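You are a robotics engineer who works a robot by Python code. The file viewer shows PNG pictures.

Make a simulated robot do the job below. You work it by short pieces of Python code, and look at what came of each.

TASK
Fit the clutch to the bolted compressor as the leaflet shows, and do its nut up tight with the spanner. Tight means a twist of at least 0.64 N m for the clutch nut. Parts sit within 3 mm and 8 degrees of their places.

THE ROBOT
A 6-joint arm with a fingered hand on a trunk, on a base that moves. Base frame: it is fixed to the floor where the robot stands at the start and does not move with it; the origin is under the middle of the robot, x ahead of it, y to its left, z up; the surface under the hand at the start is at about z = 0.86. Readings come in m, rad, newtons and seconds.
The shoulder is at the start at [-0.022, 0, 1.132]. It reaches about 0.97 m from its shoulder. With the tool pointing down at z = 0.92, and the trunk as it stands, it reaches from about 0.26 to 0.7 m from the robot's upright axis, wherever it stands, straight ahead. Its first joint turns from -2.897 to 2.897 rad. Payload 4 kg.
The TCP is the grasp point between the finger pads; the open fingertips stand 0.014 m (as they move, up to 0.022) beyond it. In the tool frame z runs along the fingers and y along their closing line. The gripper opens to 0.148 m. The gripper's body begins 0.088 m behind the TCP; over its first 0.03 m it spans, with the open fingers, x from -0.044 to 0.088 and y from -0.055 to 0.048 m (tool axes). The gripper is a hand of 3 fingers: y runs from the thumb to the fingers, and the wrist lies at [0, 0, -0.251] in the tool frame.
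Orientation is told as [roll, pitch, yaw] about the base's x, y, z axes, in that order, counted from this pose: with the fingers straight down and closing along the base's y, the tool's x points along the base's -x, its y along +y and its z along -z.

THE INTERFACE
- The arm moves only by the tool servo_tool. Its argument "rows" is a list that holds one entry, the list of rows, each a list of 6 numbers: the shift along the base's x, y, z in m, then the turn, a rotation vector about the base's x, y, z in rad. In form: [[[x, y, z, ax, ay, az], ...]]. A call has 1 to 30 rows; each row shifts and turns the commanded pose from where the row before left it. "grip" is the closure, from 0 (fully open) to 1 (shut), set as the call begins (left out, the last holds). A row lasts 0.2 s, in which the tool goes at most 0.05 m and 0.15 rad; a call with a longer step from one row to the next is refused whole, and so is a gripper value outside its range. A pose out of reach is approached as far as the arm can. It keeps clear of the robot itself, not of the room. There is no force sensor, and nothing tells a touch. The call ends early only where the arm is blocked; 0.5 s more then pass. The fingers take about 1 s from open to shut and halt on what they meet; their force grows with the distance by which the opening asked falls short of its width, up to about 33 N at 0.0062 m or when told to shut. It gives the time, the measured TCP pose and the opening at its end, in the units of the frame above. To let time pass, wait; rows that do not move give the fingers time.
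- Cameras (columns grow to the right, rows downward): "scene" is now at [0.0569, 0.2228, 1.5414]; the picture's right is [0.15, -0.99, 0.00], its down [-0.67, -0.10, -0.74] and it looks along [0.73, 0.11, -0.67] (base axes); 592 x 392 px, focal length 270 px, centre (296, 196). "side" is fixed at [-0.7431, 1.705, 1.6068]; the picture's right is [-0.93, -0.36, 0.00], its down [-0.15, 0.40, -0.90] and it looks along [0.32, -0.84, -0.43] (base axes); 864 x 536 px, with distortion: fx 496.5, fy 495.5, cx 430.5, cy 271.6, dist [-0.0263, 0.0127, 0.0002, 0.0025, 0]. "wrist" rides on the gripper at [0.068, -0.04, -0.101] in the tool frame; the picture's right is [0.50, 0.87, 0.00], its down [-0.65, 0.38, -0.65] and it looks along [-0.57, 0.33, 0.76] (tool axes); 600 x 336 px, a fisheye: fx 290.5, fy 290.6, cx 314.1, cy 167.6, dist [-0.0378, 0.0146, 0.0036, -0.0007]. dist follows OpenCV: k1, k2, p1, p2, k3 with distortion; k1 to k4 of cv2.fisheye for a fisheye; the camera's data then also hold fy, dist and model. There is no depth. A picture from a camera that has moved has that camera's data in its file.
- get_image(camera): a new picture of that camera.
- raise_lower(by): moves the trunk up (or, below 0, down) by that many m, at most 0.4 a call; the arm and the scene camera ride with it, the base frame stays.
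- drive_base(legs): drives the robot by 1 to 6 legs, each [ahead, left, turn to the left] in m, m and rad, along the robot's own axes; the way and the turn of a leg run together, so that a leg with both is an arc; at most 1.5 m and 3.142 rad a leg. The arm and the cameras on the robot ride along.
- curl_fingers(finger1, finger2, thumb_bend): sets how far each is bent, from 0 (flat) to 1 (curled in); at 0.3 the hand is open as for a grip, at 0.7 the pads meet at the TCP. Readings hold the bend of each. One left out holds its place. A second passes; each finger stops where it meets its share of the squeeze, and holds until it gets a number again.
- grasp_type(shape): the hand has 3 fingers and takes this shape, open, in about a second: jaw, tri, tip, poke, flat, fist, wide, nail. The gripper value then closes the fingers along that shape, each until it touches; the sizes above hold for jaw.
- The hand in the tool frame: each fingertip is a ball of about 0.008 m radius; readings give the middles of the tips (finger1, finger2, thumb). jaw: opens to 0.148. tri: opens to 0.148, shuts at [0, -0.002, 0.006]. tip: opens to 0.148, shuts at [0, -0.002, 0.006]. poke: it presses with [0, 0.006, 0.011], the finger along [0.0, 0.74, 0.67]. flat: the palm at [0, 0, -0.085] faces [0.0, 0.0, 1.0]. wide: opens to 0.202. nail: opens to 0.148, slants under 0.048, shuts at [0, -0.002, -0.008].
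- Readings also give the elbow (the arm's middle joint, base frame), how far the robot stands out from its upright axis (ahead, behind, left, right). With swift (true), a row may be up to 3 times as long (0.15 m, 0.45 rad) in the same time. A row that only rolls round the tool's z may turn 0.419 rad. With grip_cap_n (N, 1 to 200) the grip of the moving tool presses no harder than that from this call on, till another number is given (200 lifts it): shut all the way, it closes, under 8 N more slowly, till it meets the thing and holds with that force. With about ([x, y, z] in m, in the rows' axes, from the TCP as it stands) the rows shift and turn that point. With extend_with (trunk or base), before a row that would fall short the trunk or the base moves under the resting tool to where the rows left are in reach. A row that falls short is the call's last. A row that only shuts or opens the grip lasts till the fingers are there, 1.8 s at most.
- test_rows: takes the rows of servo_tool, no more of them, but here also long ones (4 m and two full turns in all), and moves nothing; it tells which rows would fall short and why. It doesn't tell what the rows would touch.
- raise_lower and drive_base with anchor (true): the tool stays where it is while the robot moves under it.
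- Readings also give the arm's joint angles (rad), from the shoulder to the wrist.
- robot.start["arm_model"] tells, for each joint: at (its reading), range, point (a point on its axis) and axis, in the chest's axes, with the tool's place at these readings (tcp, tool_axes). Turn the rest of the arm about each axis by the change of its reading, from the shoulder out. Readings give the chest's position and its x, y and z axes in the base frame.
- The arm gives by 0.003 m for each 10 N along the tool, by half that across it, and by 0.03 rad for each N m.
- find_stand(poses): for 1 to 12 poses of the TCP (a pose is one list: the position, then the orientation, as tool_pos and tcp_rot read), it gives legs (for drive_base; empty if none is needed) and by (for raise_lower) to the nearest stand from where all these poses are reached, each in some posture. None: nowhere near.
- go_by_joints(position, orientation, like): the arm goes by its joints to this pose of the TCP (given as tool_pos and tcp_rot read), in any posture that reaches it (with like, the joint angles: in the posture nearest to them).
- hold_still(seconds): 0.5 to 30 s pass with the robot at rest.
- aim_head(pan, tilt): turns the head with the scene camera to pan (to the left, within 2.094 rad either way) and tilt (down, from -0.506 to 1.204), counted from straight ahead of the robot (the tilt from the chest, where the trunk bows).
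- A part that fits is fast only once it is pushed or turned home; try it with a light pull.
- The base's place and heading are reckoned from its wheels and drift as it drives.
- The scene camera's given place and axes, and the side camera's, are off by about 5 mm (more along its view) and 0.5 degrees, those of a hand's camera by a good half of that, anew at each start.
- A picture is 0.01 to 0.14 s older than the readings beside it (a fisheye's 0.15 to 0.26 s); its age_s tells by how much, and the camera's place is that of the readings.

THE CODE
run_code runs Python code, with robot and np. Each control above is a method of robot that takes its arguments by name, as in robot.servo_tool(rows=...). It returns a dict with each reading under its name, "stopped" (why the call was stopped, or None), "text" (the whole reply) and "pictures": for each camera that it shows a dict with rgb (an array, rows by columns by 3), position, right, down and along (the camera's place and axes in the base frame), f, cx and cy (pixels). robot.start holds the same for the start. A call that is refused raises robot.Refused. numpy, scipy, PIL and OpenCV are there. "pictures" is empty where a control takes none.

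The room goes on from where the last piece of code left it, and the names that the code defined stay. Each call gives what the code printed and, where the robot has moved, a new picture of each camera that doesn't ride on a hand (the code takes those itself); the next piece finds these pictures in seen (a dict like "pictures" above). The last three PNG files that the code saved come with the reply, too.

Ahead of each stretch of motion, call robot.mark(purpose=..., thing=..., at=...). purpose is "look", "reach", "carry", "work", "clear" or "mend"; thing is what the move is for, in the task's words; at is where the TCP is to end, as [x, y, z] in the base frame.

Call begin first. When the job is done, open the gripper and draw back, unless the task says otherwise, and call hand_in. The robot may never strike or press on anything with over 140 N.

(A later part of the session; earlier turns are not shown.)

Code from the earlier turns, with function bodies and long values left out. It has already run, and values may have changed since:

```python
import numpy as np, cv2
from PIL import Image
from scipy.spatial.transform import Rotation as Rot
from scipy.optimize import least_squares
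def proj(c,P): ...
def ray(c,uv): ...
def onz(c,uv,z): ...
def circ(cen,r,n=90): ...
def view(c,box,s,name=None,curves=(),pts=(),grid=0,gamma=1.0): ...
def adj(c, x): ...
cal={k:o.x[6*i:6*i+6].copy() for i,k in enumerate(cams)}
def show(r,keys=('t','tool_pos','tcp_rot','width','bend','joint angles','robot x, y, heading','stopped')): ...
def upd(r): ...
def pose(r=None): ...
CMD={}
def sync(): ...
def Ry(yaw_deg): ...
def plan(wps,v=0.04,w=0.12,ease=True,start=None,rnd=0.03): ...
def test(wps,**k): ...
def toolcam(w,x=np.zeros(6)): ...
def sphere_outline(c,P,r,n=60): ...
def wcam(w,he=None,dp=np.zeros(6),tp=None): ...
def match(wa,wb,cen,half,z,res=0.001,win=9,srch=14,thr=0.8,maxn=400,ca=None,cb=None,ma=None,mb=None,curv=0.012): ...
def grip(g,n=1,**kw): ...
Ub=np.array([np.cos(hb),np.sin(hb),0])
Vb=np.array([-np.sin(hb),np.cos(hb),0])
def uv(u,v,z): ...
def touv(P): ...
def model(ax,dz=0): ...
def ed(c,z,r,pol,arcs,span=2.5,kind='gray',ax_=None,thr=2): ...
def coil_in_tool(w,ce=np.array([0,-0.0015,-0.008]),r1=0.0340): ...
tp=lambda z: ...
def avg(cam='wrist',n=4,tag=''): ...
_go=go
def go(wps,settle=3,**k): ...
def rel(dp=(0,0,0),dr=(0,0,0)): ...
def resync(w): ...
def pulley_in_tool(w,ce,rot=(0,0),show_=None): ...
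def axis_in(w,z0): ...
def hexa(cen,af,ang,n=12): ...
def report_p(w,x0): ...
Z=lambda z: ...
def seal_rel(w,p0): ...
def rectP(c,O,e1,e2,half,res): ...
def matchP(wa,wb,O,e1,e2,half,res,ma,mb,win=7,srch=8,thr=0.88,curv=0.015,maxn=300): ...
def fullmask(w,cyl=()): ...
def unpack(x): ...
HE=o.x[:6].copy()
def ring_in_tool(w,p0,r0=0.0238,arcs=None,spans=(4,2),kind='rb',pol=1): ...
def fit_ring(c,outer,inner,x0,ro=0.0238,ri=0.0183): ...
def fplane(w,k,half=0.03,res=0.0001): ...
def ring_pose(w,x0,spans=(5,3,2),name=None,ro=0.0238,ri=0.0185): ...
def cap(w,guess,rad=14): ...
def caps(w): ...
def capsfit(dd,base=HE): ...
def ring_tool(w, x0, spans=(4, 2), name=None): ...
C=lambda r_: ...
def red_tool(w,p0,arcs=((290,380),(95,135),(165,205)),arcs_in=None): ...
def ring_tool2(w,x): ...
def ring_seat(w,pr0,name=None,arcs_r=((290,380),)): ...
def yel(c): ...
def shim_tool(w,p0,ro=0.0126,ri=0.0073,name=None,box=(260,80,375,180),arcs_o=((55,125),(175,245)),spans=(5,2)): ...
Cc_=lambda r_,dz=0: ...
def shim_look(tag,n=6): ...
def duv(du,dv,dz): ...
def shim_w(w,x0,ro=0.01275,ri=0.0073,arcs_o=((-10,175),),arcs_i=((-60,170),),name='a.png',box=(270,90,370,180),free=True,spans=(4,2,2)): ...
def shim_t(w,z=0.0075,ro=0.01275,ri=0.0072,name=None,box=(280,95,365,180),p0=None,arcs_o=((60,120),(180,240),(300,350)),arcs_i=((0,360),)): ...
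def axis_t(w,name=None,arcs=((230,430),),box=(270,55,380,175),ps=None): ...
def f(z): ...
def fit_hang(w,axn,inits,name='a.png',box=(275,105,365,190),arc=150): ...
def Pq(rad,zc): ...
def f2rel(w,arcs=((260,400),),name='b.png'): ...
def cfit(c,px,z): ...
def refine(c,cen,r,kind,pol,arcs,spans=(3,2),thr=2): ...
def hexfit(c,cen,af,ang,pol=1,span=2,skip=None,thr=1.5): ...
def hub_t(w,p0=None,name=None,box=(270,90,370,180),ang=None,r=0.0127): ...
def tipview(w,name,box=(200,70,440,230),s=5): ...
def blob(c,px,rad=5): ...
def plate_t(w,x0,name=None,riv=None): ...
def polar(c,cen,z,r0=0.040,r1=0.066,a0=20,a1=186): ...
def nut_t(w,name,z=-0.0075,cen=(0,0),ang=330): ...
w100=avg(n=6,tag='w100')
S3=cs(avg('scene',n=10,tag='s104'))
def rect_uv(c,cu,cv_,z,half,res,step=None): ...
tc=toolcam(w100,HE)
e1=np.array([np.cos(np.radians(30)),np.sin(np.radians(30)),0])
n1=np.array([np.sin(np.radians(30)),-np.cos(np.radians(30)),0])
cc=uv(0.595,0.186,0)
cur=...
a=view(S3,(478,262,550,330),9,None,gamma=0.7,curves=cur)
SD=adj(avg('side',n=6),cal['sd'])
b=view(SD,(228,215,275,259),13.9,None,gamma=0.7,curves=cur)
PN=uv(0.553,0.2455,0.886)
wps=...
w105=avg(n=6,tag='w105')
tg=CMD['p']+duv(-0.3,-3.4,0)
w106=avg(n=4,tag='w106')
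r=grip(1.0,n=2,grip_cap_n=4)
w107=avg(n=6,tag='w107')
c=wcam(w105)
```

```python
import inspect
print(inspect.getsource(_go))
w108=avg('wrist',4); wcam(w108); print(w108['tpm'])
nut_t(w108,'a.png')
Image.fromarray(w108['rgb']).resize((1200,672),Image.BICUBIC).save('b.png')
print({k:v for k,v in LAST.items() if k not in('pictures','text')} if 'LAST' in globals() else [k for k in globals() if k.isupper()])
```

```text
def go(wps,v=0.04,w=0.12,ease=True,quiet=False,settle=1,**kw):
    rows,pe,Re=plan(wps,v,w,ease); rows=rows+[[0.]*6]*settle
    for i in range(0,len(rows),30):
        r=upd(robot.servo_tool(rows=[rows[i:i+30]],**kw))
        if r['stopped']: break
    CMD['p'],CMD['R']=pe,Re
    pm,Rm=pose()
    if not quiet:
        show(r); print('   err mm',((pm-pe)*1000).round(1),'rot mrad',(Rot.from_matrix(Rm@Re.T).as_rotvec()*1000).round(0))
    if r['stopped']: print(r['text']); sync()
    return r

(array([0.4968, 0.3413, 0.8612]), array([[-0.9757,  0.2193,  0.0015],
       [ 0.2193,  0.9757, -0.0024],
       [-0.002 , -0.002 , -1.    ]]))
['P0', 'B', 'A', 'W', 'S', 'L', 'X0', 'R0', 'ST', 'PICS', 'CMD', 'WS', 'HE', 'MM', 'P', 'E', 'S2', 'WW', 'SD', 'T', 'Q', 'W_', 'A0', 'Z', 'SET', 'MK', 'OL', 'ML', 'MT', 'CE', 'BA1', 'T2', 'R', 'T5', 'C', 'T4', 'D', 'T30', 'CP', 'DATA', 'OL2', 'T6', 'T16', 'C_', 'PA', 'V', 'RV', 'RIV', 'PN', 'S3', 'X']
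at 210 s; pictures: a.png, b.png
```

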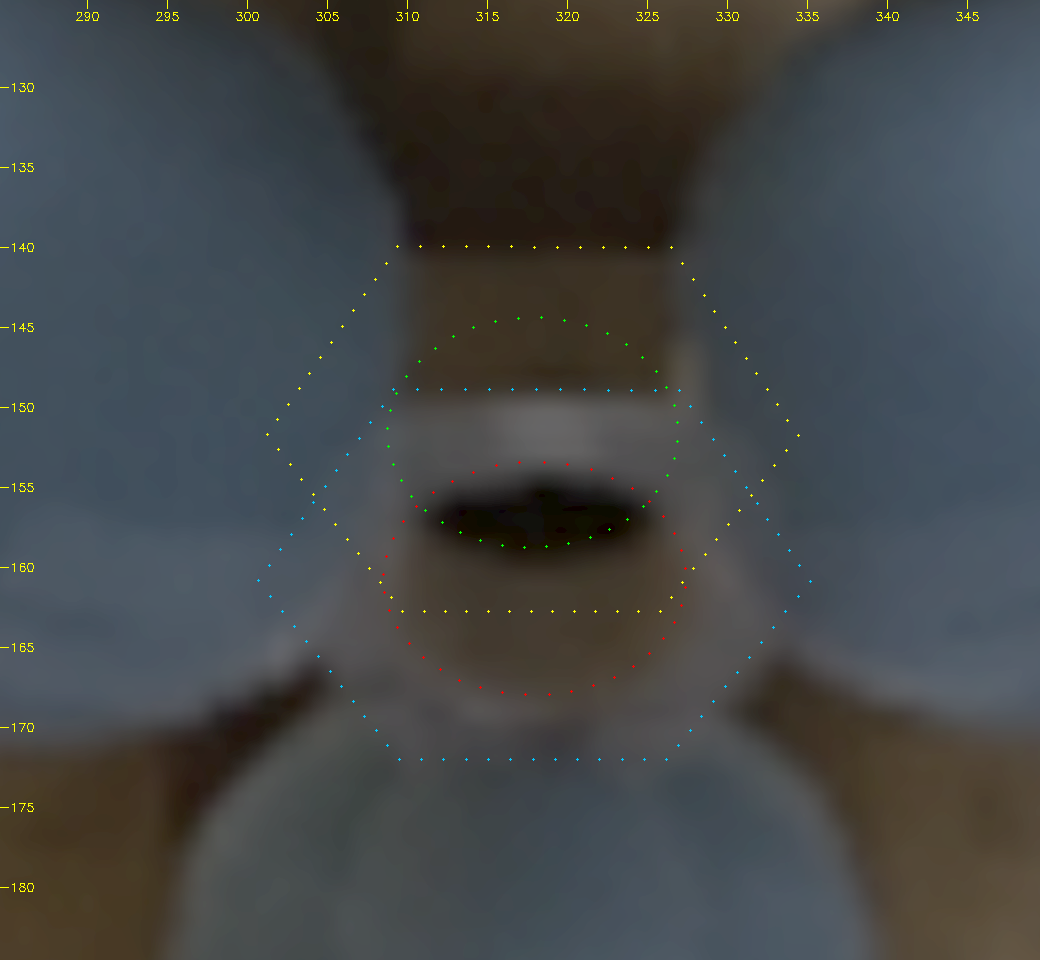

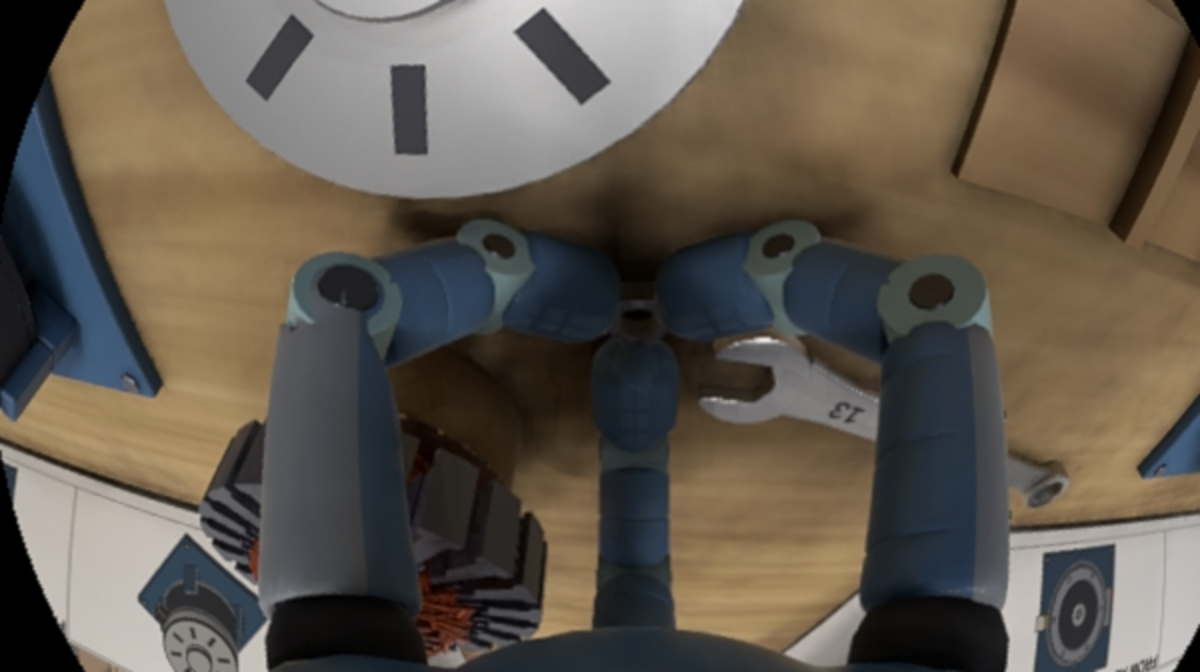

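```python
tgt=uv(0.5020,0.3605,0.8722)
p0=CMD['p'].copy()
wps=[(p0+[0,0,0.012],None),(uv(0.548,0.258,0.880),Ry(-13.5)),(uv(0.5025,0.357,0.880),Ry(-19)),(tgt,Ry(-19))]
rows,pe,Re=plan(wps,0.03,0.12,True)
print(len(rows)); print(np.round(np.cumsum(np.array(rows)[:,:3],0)+p0,4))
```

```text
6
[[0.493  0.3491 0.8721]
 [0.4804 0.3689 0.8787]
 [0.4636 0.393  0.88  ]
 [0.4464 0.4171 0.88  ]
 [0.4319 0.4378 0.8784]
 [0.4253 0.4484 0.8722]]
at 210 s; pictures: none, as the robot has not moved
```

```python
def gopts(pts,Rs=None,settle=3,quiet=False,**kw):
    """one row for each point"""
    p,Rr=CMD['p'].copy(),CMD['R']; rows=[]
    for i,q in enumerate(pts):
        Rn=Rr if Rs is None or Rs[i] is None else Rs[i]
        rows.append(list(map(float,np.r_[np.array(q)-p,Rot.from_matrix(Rn@Rr.T).as_rotvec()]))); p=np.array(q,float); Rr=Rn
    rows+= [[0.]*6]*settle
    for i in range(0,len(rows),30):
        r=upd(robot.servo_tool(rows=[rows[i:i+30]],**kw))
        if r['stopped']: break
    CMD['p'],CMD['R']=p,Rr
    pm,Rm=pose()
    if not quiet:
        show(r); print('   err mm',((pm-p)*1000).round(1),'rot mrad',(Rot.from_matrix(Rm@Rr.T).as_rotvec()*1000).round(0))
    if r['stopped']: print(r['text']); sync()
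    return r
u0,v0=touv(CMD['p'])[:2]; print(u0,v0)
robot.mark(purpose='mend',thing='clutch nut',at=list(map(float,tgt)))
pts=[uv(u0,v0,0.8677),uv(u0-0.003,v0+0.007,0.8757),uv(0.540,0.275,0.880),uv(0.524,0.311,0.880),uv(0.509,0.345,0.880),uv(0.5025,0.3595,0.879),uv(0.502,0.3605,0.8722)]
Rs=[None,Ry(-13),Ry(-14.5),Ry(-16.5),Ry(-18.3),Ry(-19),Ry(-19)]
r=gopts(pts,Rs,settle=3,grip_cap_n=2)
w109=avg('wrist',4); wcam(w109); print(w109['tpm'][0],touv(w109['tpm'][0]))
nut_t(w109,'a.png')
Image.fromarray(w109['rgb']).resize((1200,672),Image.BICUBIC).save('b.png')
```

```text
0.5527000000000001 0.2421
t: 211.9 | tool_pos: [0.4243, 0.4475, 0.8714] | tcp_rot: [0.0, 0.003, -0.333] | width: 0.0109 | bend: [0.72, 0.72, 0.61] | joint angles: [0.178, 0.436, 0.0, 2.197, 0.059, 0.389, -1.281] | robot x, y, heading: [0.0491, 0.449, 0.182] | stopped: None
   err mm [-1.  -0.9 -0.8] rot mrad [ 1.  3. -1.]
[0.4241 0.4474 0.872 ] [0.5006 0.3597 0.872 ]
at 212 s; pictures: scene, side, a.png, b.png
```

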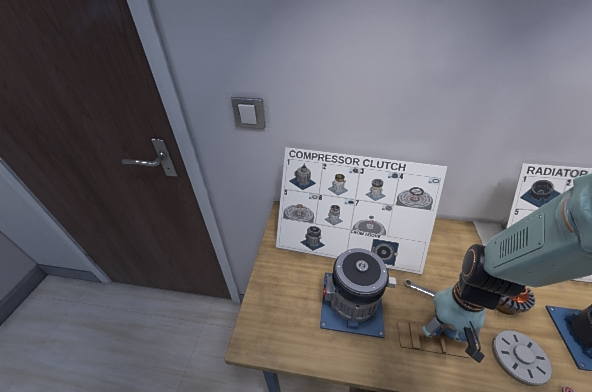

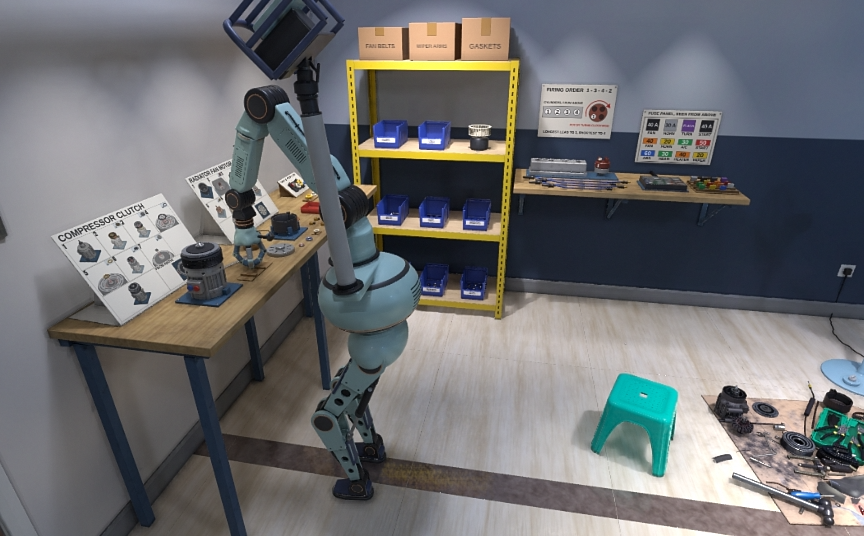

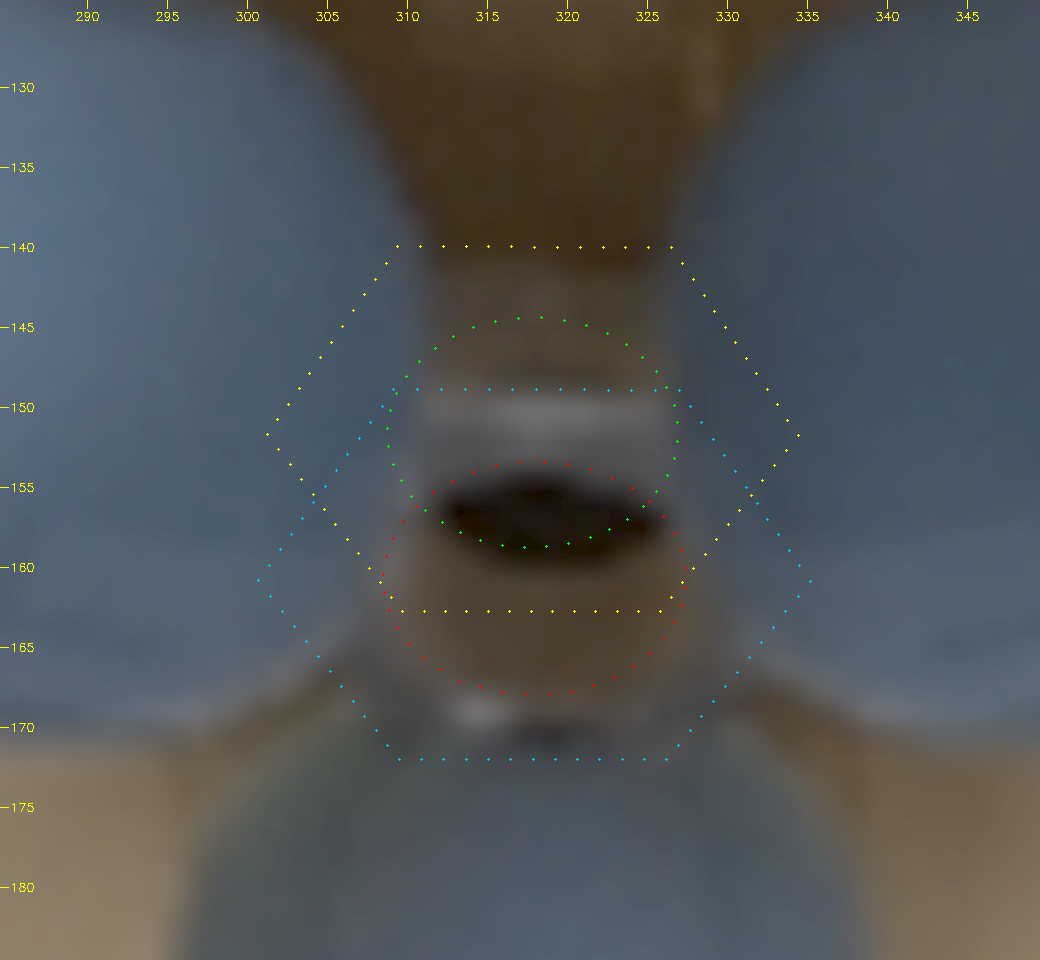

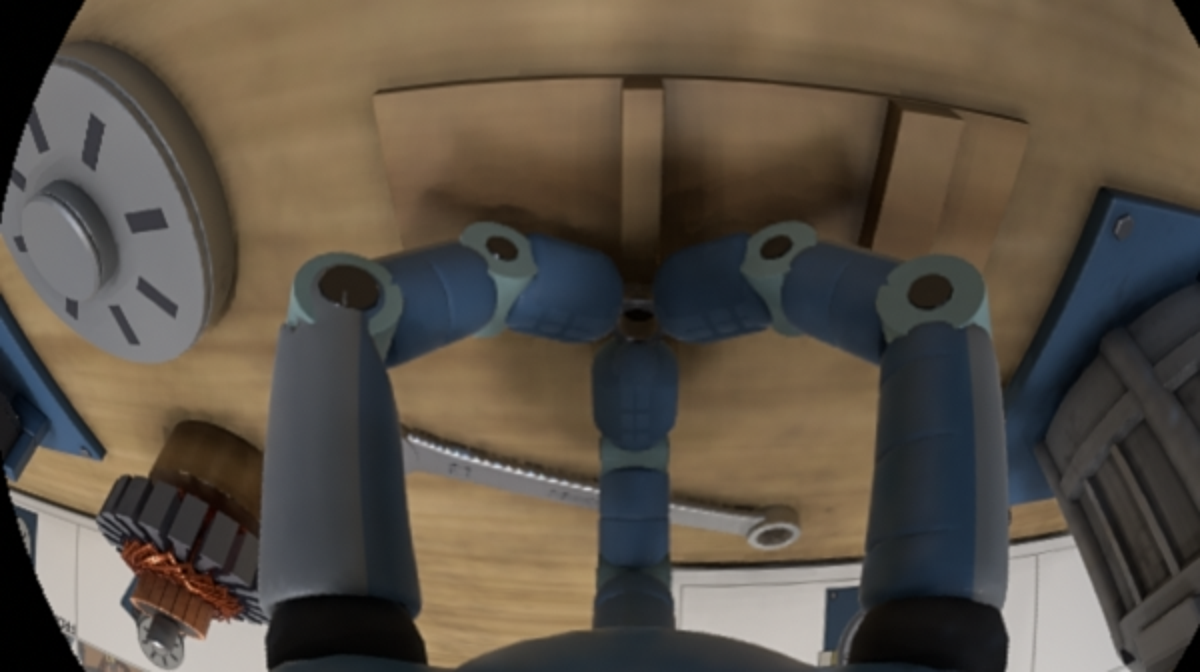

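```python
print(r['fingertips'])
p=CMD['p']
r=gopts([p+duv(1.5,0.8,-1),p+duv(2,1,-4)],settle=3)
print(r['fingertips'])
w110=avg('wrist',4); wcam(w110); print(w110['tpm'][0],touv(w110['tpm'][0]))
nut_t(w110,'a.png',z=-0.0105)
Image.fromarray(w110['rgb']).resize((1200,672),Image.BICUBIC).save('b.png')
```

```text
[[0.0116, 0.0065, -0.0093], [-0.0121, 0.0069, -0.009], [-0.0002, -0.0116, -0.0076]]
t: 213.0 | tool_pos: [0.4257, 0.4478, 0.8697] | tcp_rot: [0.0, 0.003, -0.333] | width: 0.0114 | bend: [0.73, 0.72, 0.61] | joint angles: [0.176, 0.447, 0.0, 2.19, 0.061, 0.386, -1.281] | robot x, y, heading: [0.0491, 0.449, 0.182] | stopped: None
   err mm [-1.4 -2.   1.5] rot mrad [ 1.  3. -1.]
[[0.0119, 0.0068, -0.0094], [-0.0121, 0.0069, -0.009], [-0.0002, -0.0116, -0.0076]]
[0.426  0.4478 0.87  ] [0.5026 0.3598 0.87  ]
at 213 s; pictures: scene, side, a.png, b.png
```

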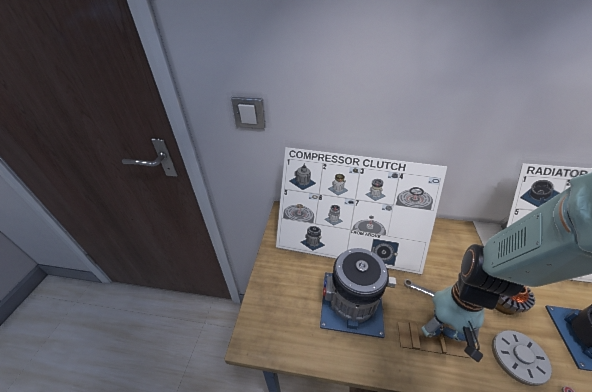

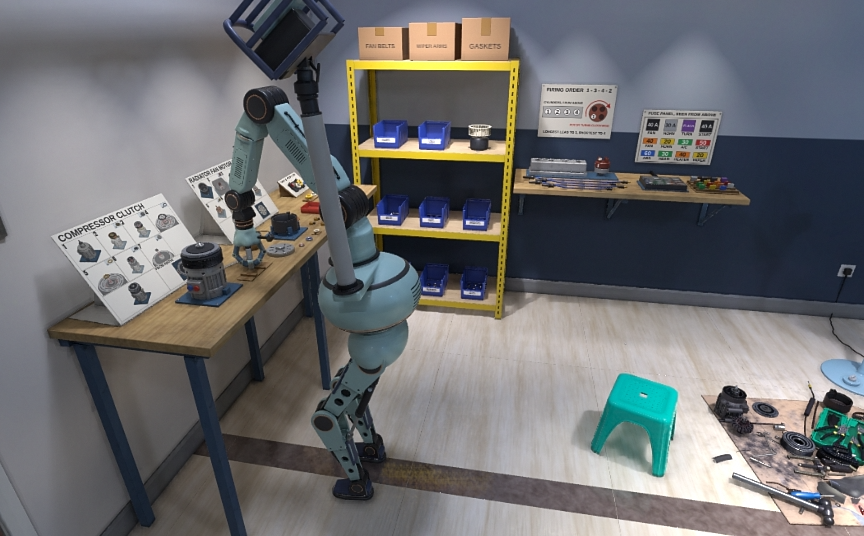

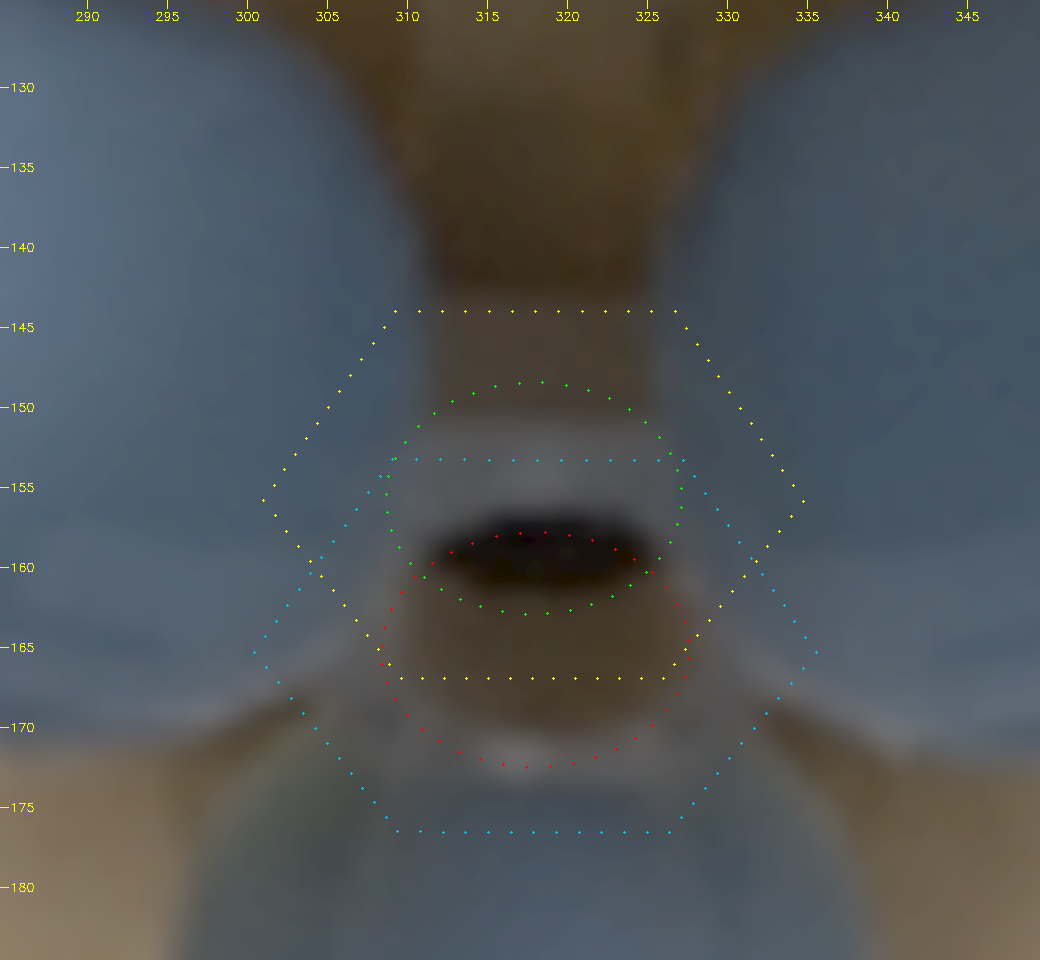

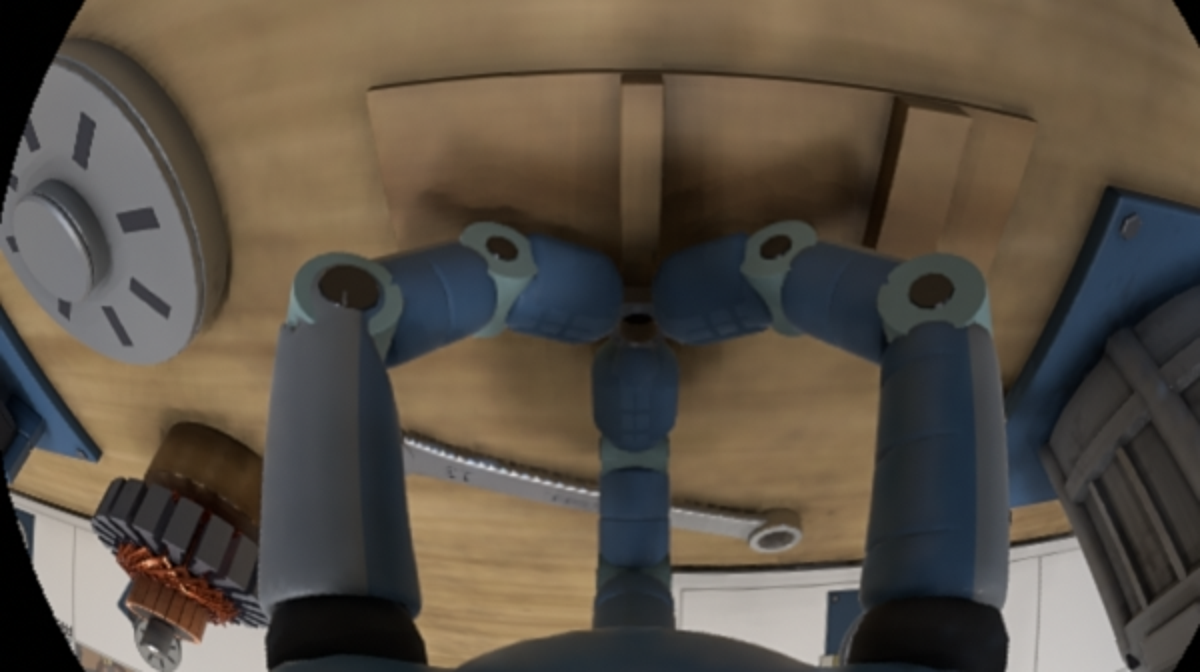

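```python
p=CMD['p']
r=gopts([p+duv(0,0.5,-1.5),p+duv(0,0.5,-2.5)],settle=5)
print(r['fingertips'])
w111=avg('wrist',4); wcam(w111); print(w111['tpm'][0],touv(w111['tpm'][0]))
nut_t(w111,'a.png',z=-0.0115)
Image.fromarray(w111['rgb']).resize((1200,672),Image.BICUBIC).save('b.png')
```

```text
t: 214.5 | tool_pos: [0.427, 0.4512, 0.8687] | tcp_rot: [0.0, 0.003, -0.333] | width: 0.0123 | bend: [0.73, 0.72, 0.61] | joint angles: [0.175, 0.449, 0.0, 2.192, 0.061, 0.382, -1.279] | robot x, y, heading: [0.0491, 0.449, 0.182] | stopped: None
   err mm [-0.  1.  3.] rot mrad [ 1.  3. -1.]
[[0.0101, 0.0057, -0.0103], [-0.0121, 0.0069, -0.009], [0.0001, -0.0128, -0.009]]
[0.4263 0.45   0.8688] [0.5032 0.3619 0.8688]
at 215 s; pictures: scene, side, a.png, b.png
```

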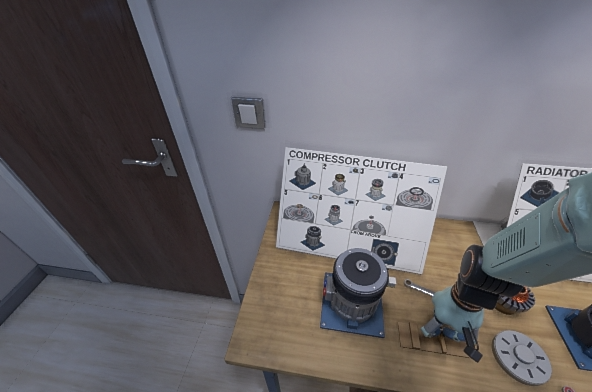

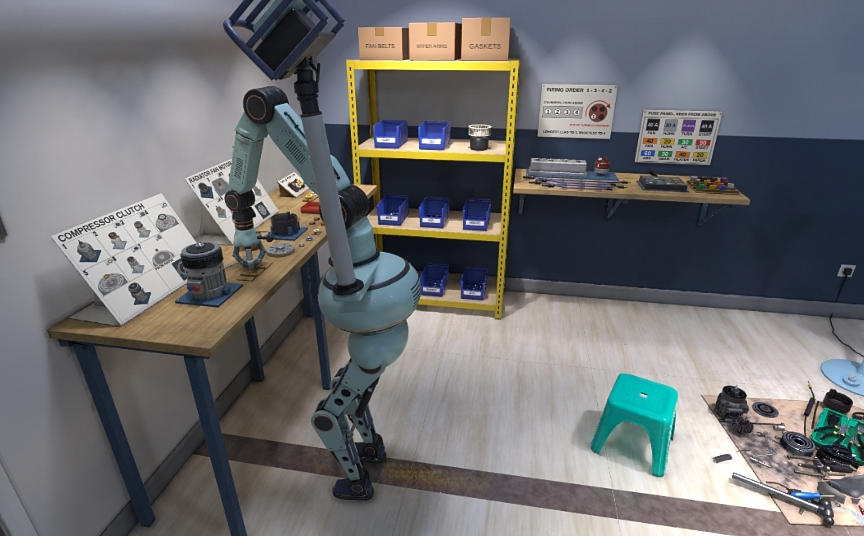

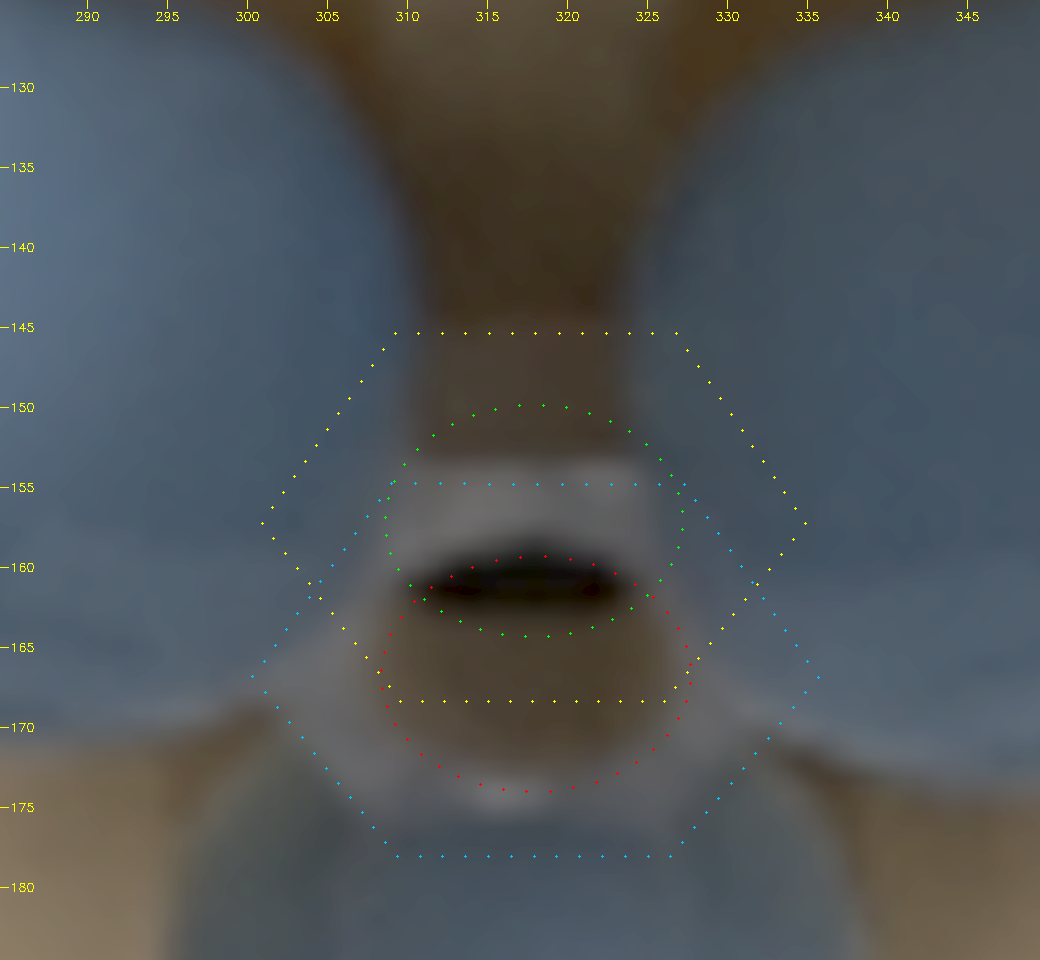

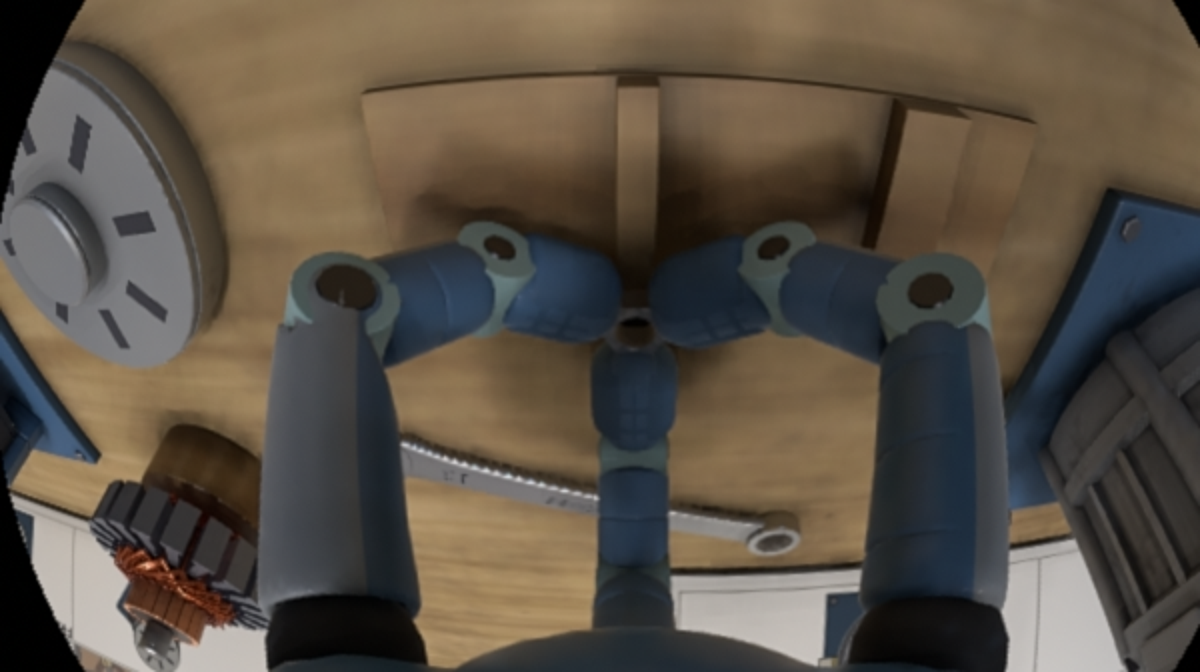

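```python
r=upd(robot.hold_still(seconds=2.0)); show(r)
print(r['fingertips'])
w112=avg('wrist',4); wcam(w112); print(w112['tpm'][0],touv(w112['tpm'][0]),CMD['p'])
nut_t(w112,'a.png',z=-0.0115)
```

```text
t: 216.5 | tool_pos: [0.427, 0.4512, 0.8687] | tcp_rot: [0.0, 0.003, -0.333] | width: 0.0123 | bend: [0.73, 0.72, 0.61] | joint angles: [0.175, 0.449, 0.0, 2.192, 0.061, 0.382, -1.279] | robot x, y, heading: [0.0491, 0.449, 0.182] | stopped: None
[[0.0101, 0.0057, -0.0103], [-0.0121, 0.0069, -0.009], [0.0001, -0.0128, -0.009]]
[0.4263 0.45   0.8688] [0.5032 0.3619 0.8688] [0.427  0.4502 0.8657]
at 217 s; pictures: scene, side, a.png
```

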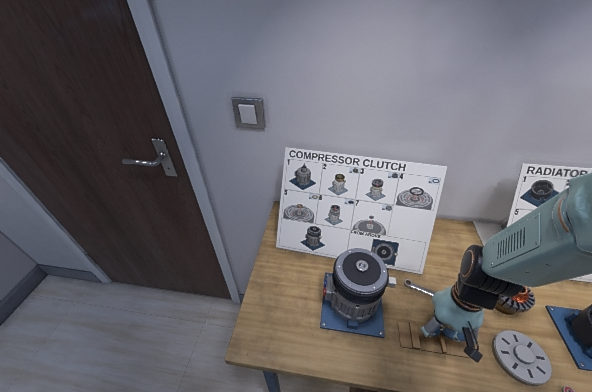

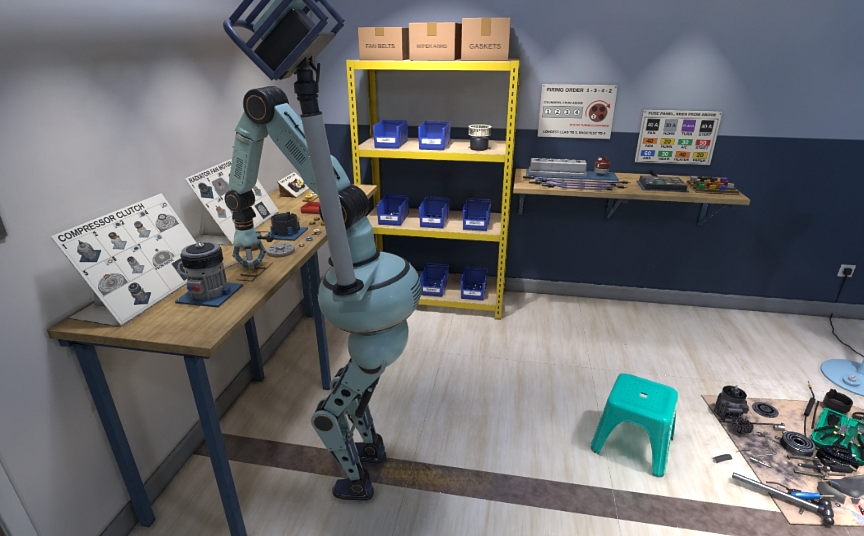

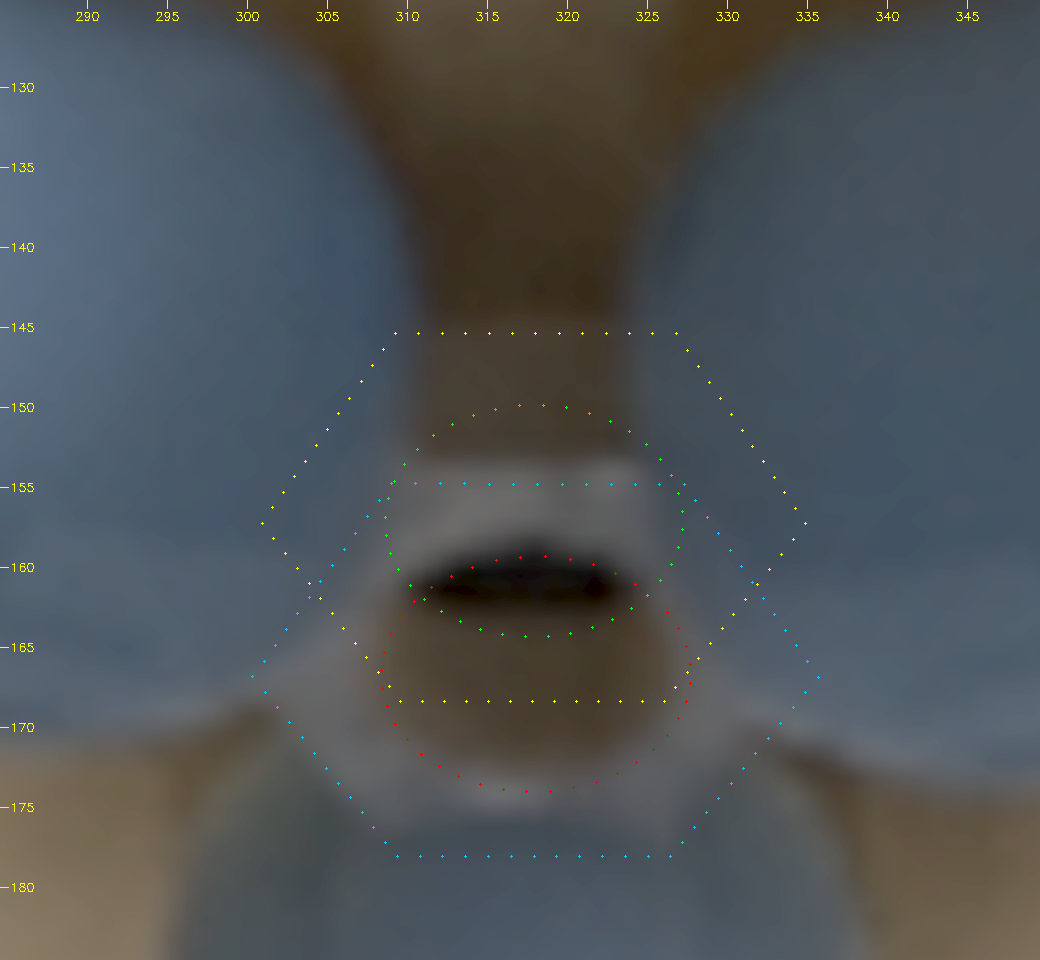

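```python
p=CMD['p']
r=gopts([p+duv(0,0,1.2)],settle=3,grip=0.86)
print(r['fingertips'])
w113=avg('wrist',4); wcam(w113); print(w113['tpm'][0],touv(w113['tpm'][0]),CMD['p'])
nut_t(w113,'a.png',z=-0.0115)
Image.fromarray(w113['rgb']).resize((1200,672),Image.BICUBIC).save('b.png')
```

```text
t: 217.6 | tool_pos: [0.4258, 0.4495, 0.8666] | tcp_rot: [0.0, 0.003, -0.333] | width: 0.0204 | bend: [0.71, 0.7, 0.58] | joint angles: [0.173, 0.452, 0.0, 2.19, 0.061, 0.379, -1.278] | robot x, y, heading: [0.0491, 0.449, 0.182] | stopped: None
   err mm [-1.2 -0.7 -0.3] rot mrad [ 1.  3. -1.]
[[0.015, 0.0076, -0.0086], [-0.0155, 0.0091, -0.0091], [-0.0001, -0.0176, -0.0096]]
[0.4267 0.4502 0.8671] [0.5037 0.362  0.8671] [0.427  0.4502 0.8669]
at 218 s; pictures: scene, side, a.png, b.png
```

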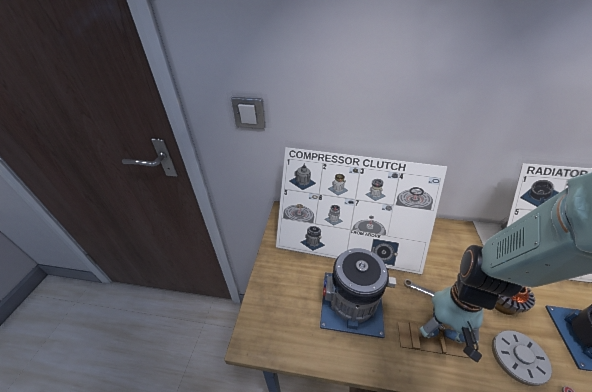

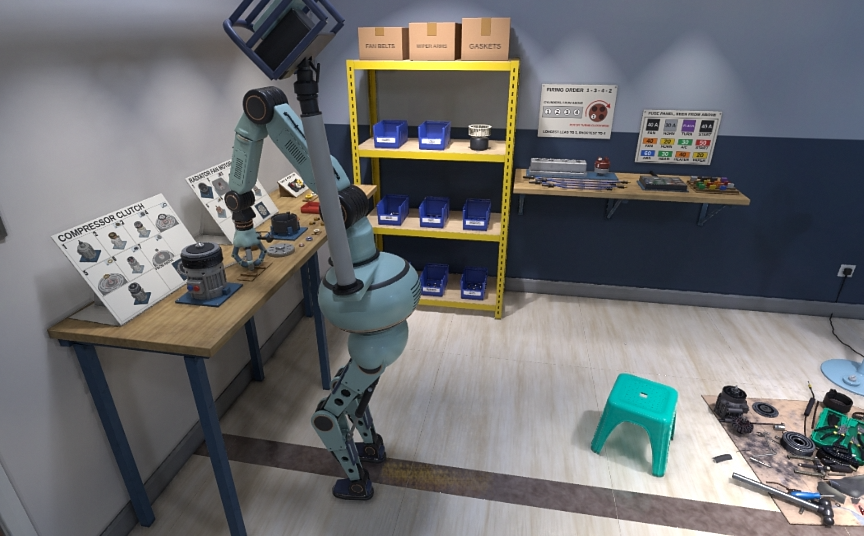

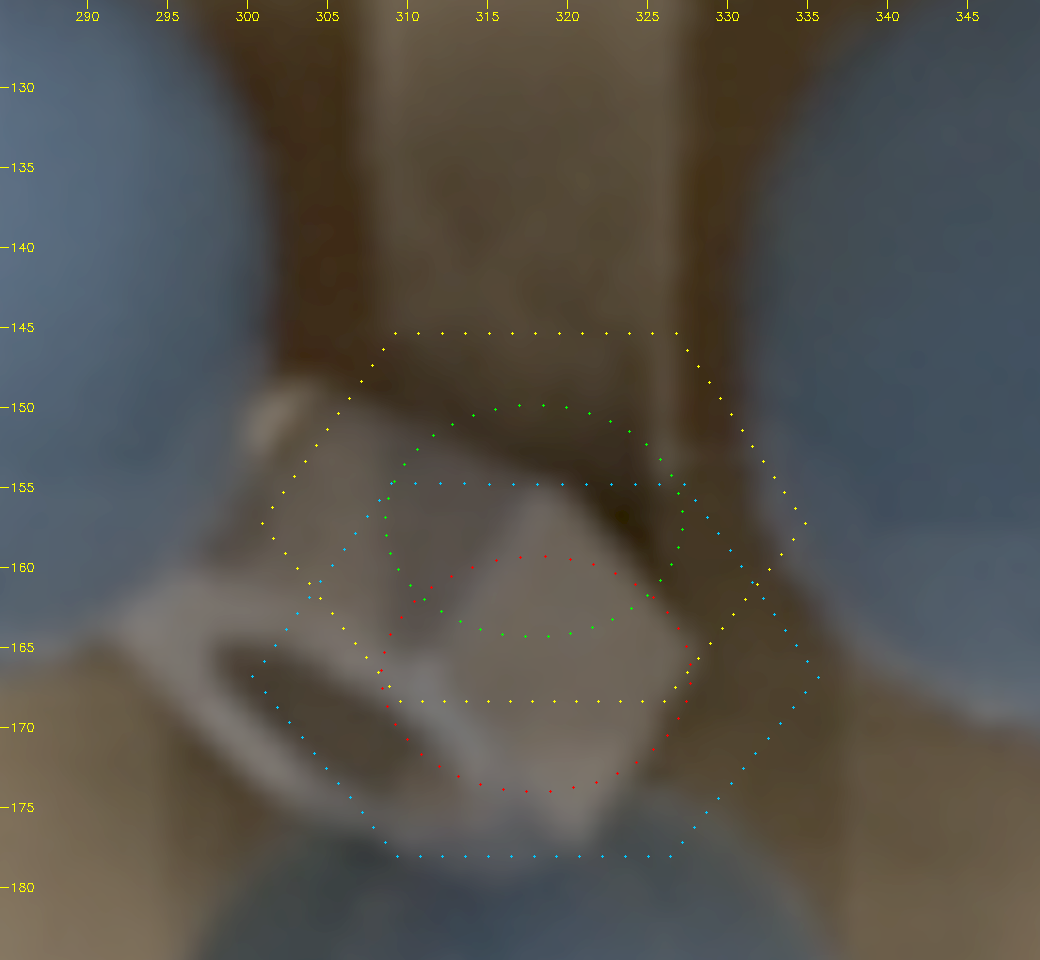

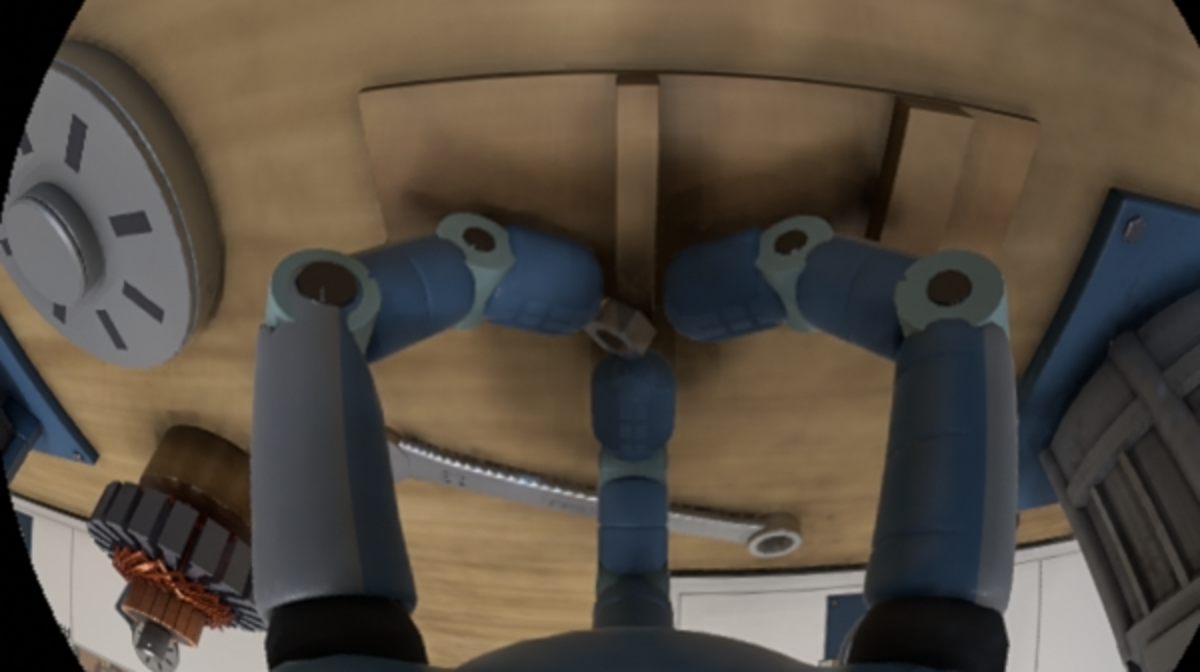

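```python
w114=avg('wrist',8); wcam(w114)
tc=toolcam(w114,HE)
im=view(tc,(280,130,345,190),16,None,gamma=0.5,grid=5)
g=im.astype(float); g=(g-50)*2.0; Image.fromarray(np.clip(g,0,255).astype(np.uint8)).save('a.png')
```

```text
at 218 s; pictures: a.png
```

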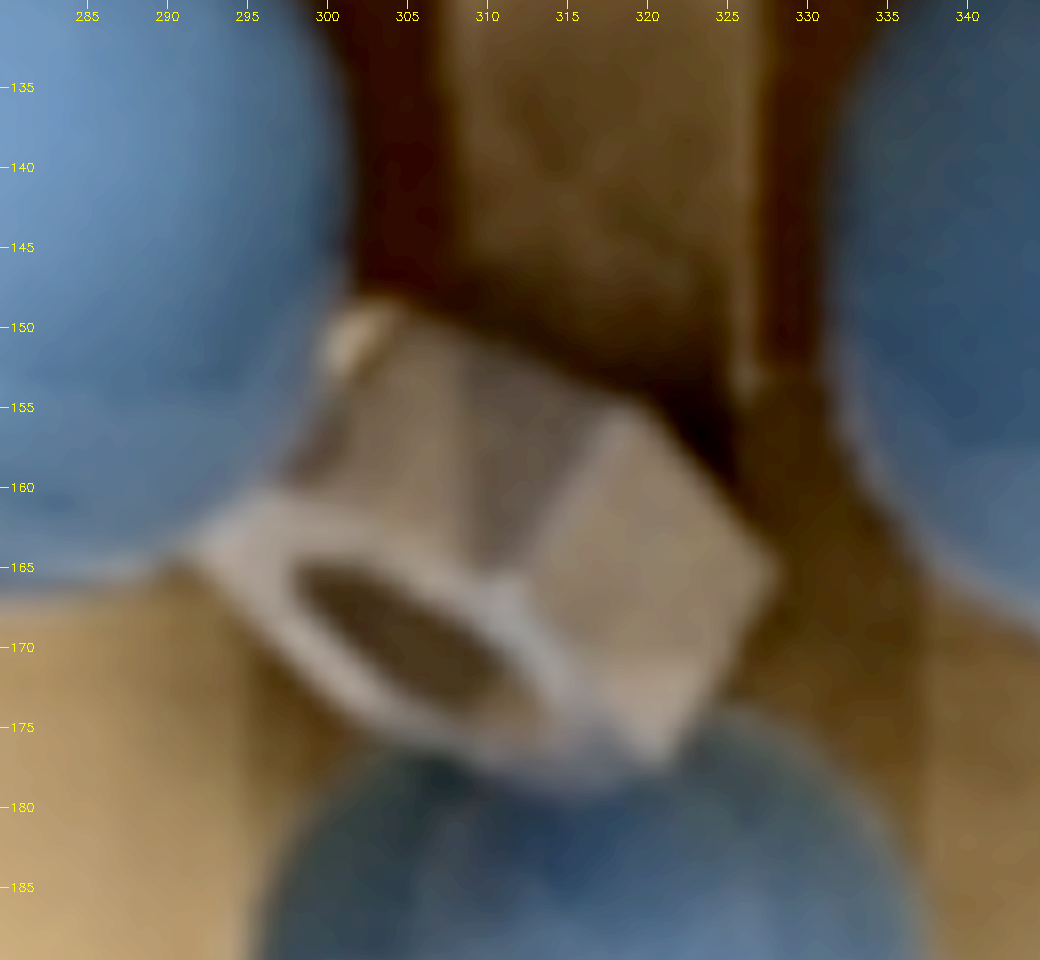

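```python
c=wcam(w114); pt,Rt=w114['tpm']
def nutV(x,h=0.0065,af=0.013):
    Rn=Rot.from_rotvec(x[3:6]).as_matrix(); a=np.radians(np.arange(6)*60)
    V_=np.c_[np.cos(a),np.sin(a),np.zeros(6)]*af/np.sqrt(3)
    return (V_+[0,0,-h/2])@Rn.T+x[:3],(V_+[0,0,h/2])@Rn.T+x[:3],Rn
# order counter-clockwise seen from above: left(-v)... fit both senses
obsB={0:(304.3,148.3),1:(319.3,154.7),2:(328.3,165.3)}
obsT={0:(296.8,160.2),1:(311.8,166),2:(321,177.7),5:(291.3,164.3)}
best=[]
for sgn in (1,-1):
  for a0 in range(0,360,30):
    def f(x):
        Bv,Tv,Rn=nutV(x); e=[]
        for k,q in obsB.items(): e+=list(proj(c,Bv[[(sgn*k)%6]])[0]-q)
        for k,q in obsT.items(): e+=list(proj(c,Tv[[(sgn*k)%6]])[0]-q)
        e+=list(proj(c,(x[:3]+Rn[:,2]*0.00325)[None])[0]-(305.8,169.8))
        return np.array(e)
    o=least_squares(f,np.r_[pt+[0,0,0.008],0,0,np.radians(a0)],x_scale=[1e-3]*3+[0.1]*3); best.append((o.cost,sgn,o.x))
best.sort(key=lambda t:t[0]); cost,sgn,xn=best[0]; Bv,Tv,Rn=nutV(xn)
def reluv(P): 
    d=np.atleast_2d(P)-pt; return np.round(np.c_[d@Ub,d@Vb,d[:,2]]*1000,1)
print(cost,sgn,'centre',reluv(xn[:3]),'axis',np.round([Rn[:,2]@Ub,Rn[:,2]@Vb,Rn[2,2]],2))
print('bottom',reluv(Bv)); print('top',reluv(Tv))
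tips=np.array(r['fingertips'])@Rt.T+pt; print('tips',reluv(tips))
for px in [(326.8,135),(307.7,135),(326.8,153),(325.5,159)]:
    print(px,reluv(onz(c,px,0.8717)))
view(c,(280,130,345,190),16,'a.png',gamma=0.5,grid=5,curves=[np.concatenate([np.linspace(V_[i],V_[(i+1)%6],10) for i in range(6)]) for V_ in (Bv,Tv)]+[sphere_outline(c,t,0.008) for t in tips])
```

```text
0.806614261761728 -1 centre [[ 3.  -3.7  6.6]] axis [ 0.34 -0.48  0.81]
bottom [[-4.5 -6.   4.4]
 [ 1.2 -8.7  0.4]
 [ 7.7 -4.8 -0. ]
 [ 8.3  1.8  3.6]
 [ 2.6  4.4  7.6]
 [-3.8  0.6  8. ]]
top [[ -2.3  -9.1   9.7]
 [  3.4 -11.8   5.7]
 [  9.9  -7.9   5.2]
 [ 10.5  -1.4   8.8]
 [  4.8   1.3  12.9]
 [ -1.6  -2.6  13.3]]
tips [[ -9.2  14.1   8.7]
 [ 18.    0.1   9. ]
 [ -8.7 -15.3   9.6]]
(326.8, 135) [[-11.5   3.6   4.6]]
(307.7, 135) [[-11.5  -4.3   4.6]]
(326.8, 153) [[-2.   3.9  4.6]]
(325.5, 159) [[1.4 3.4 4.6]]
at 218 s; pictures: a.png
```

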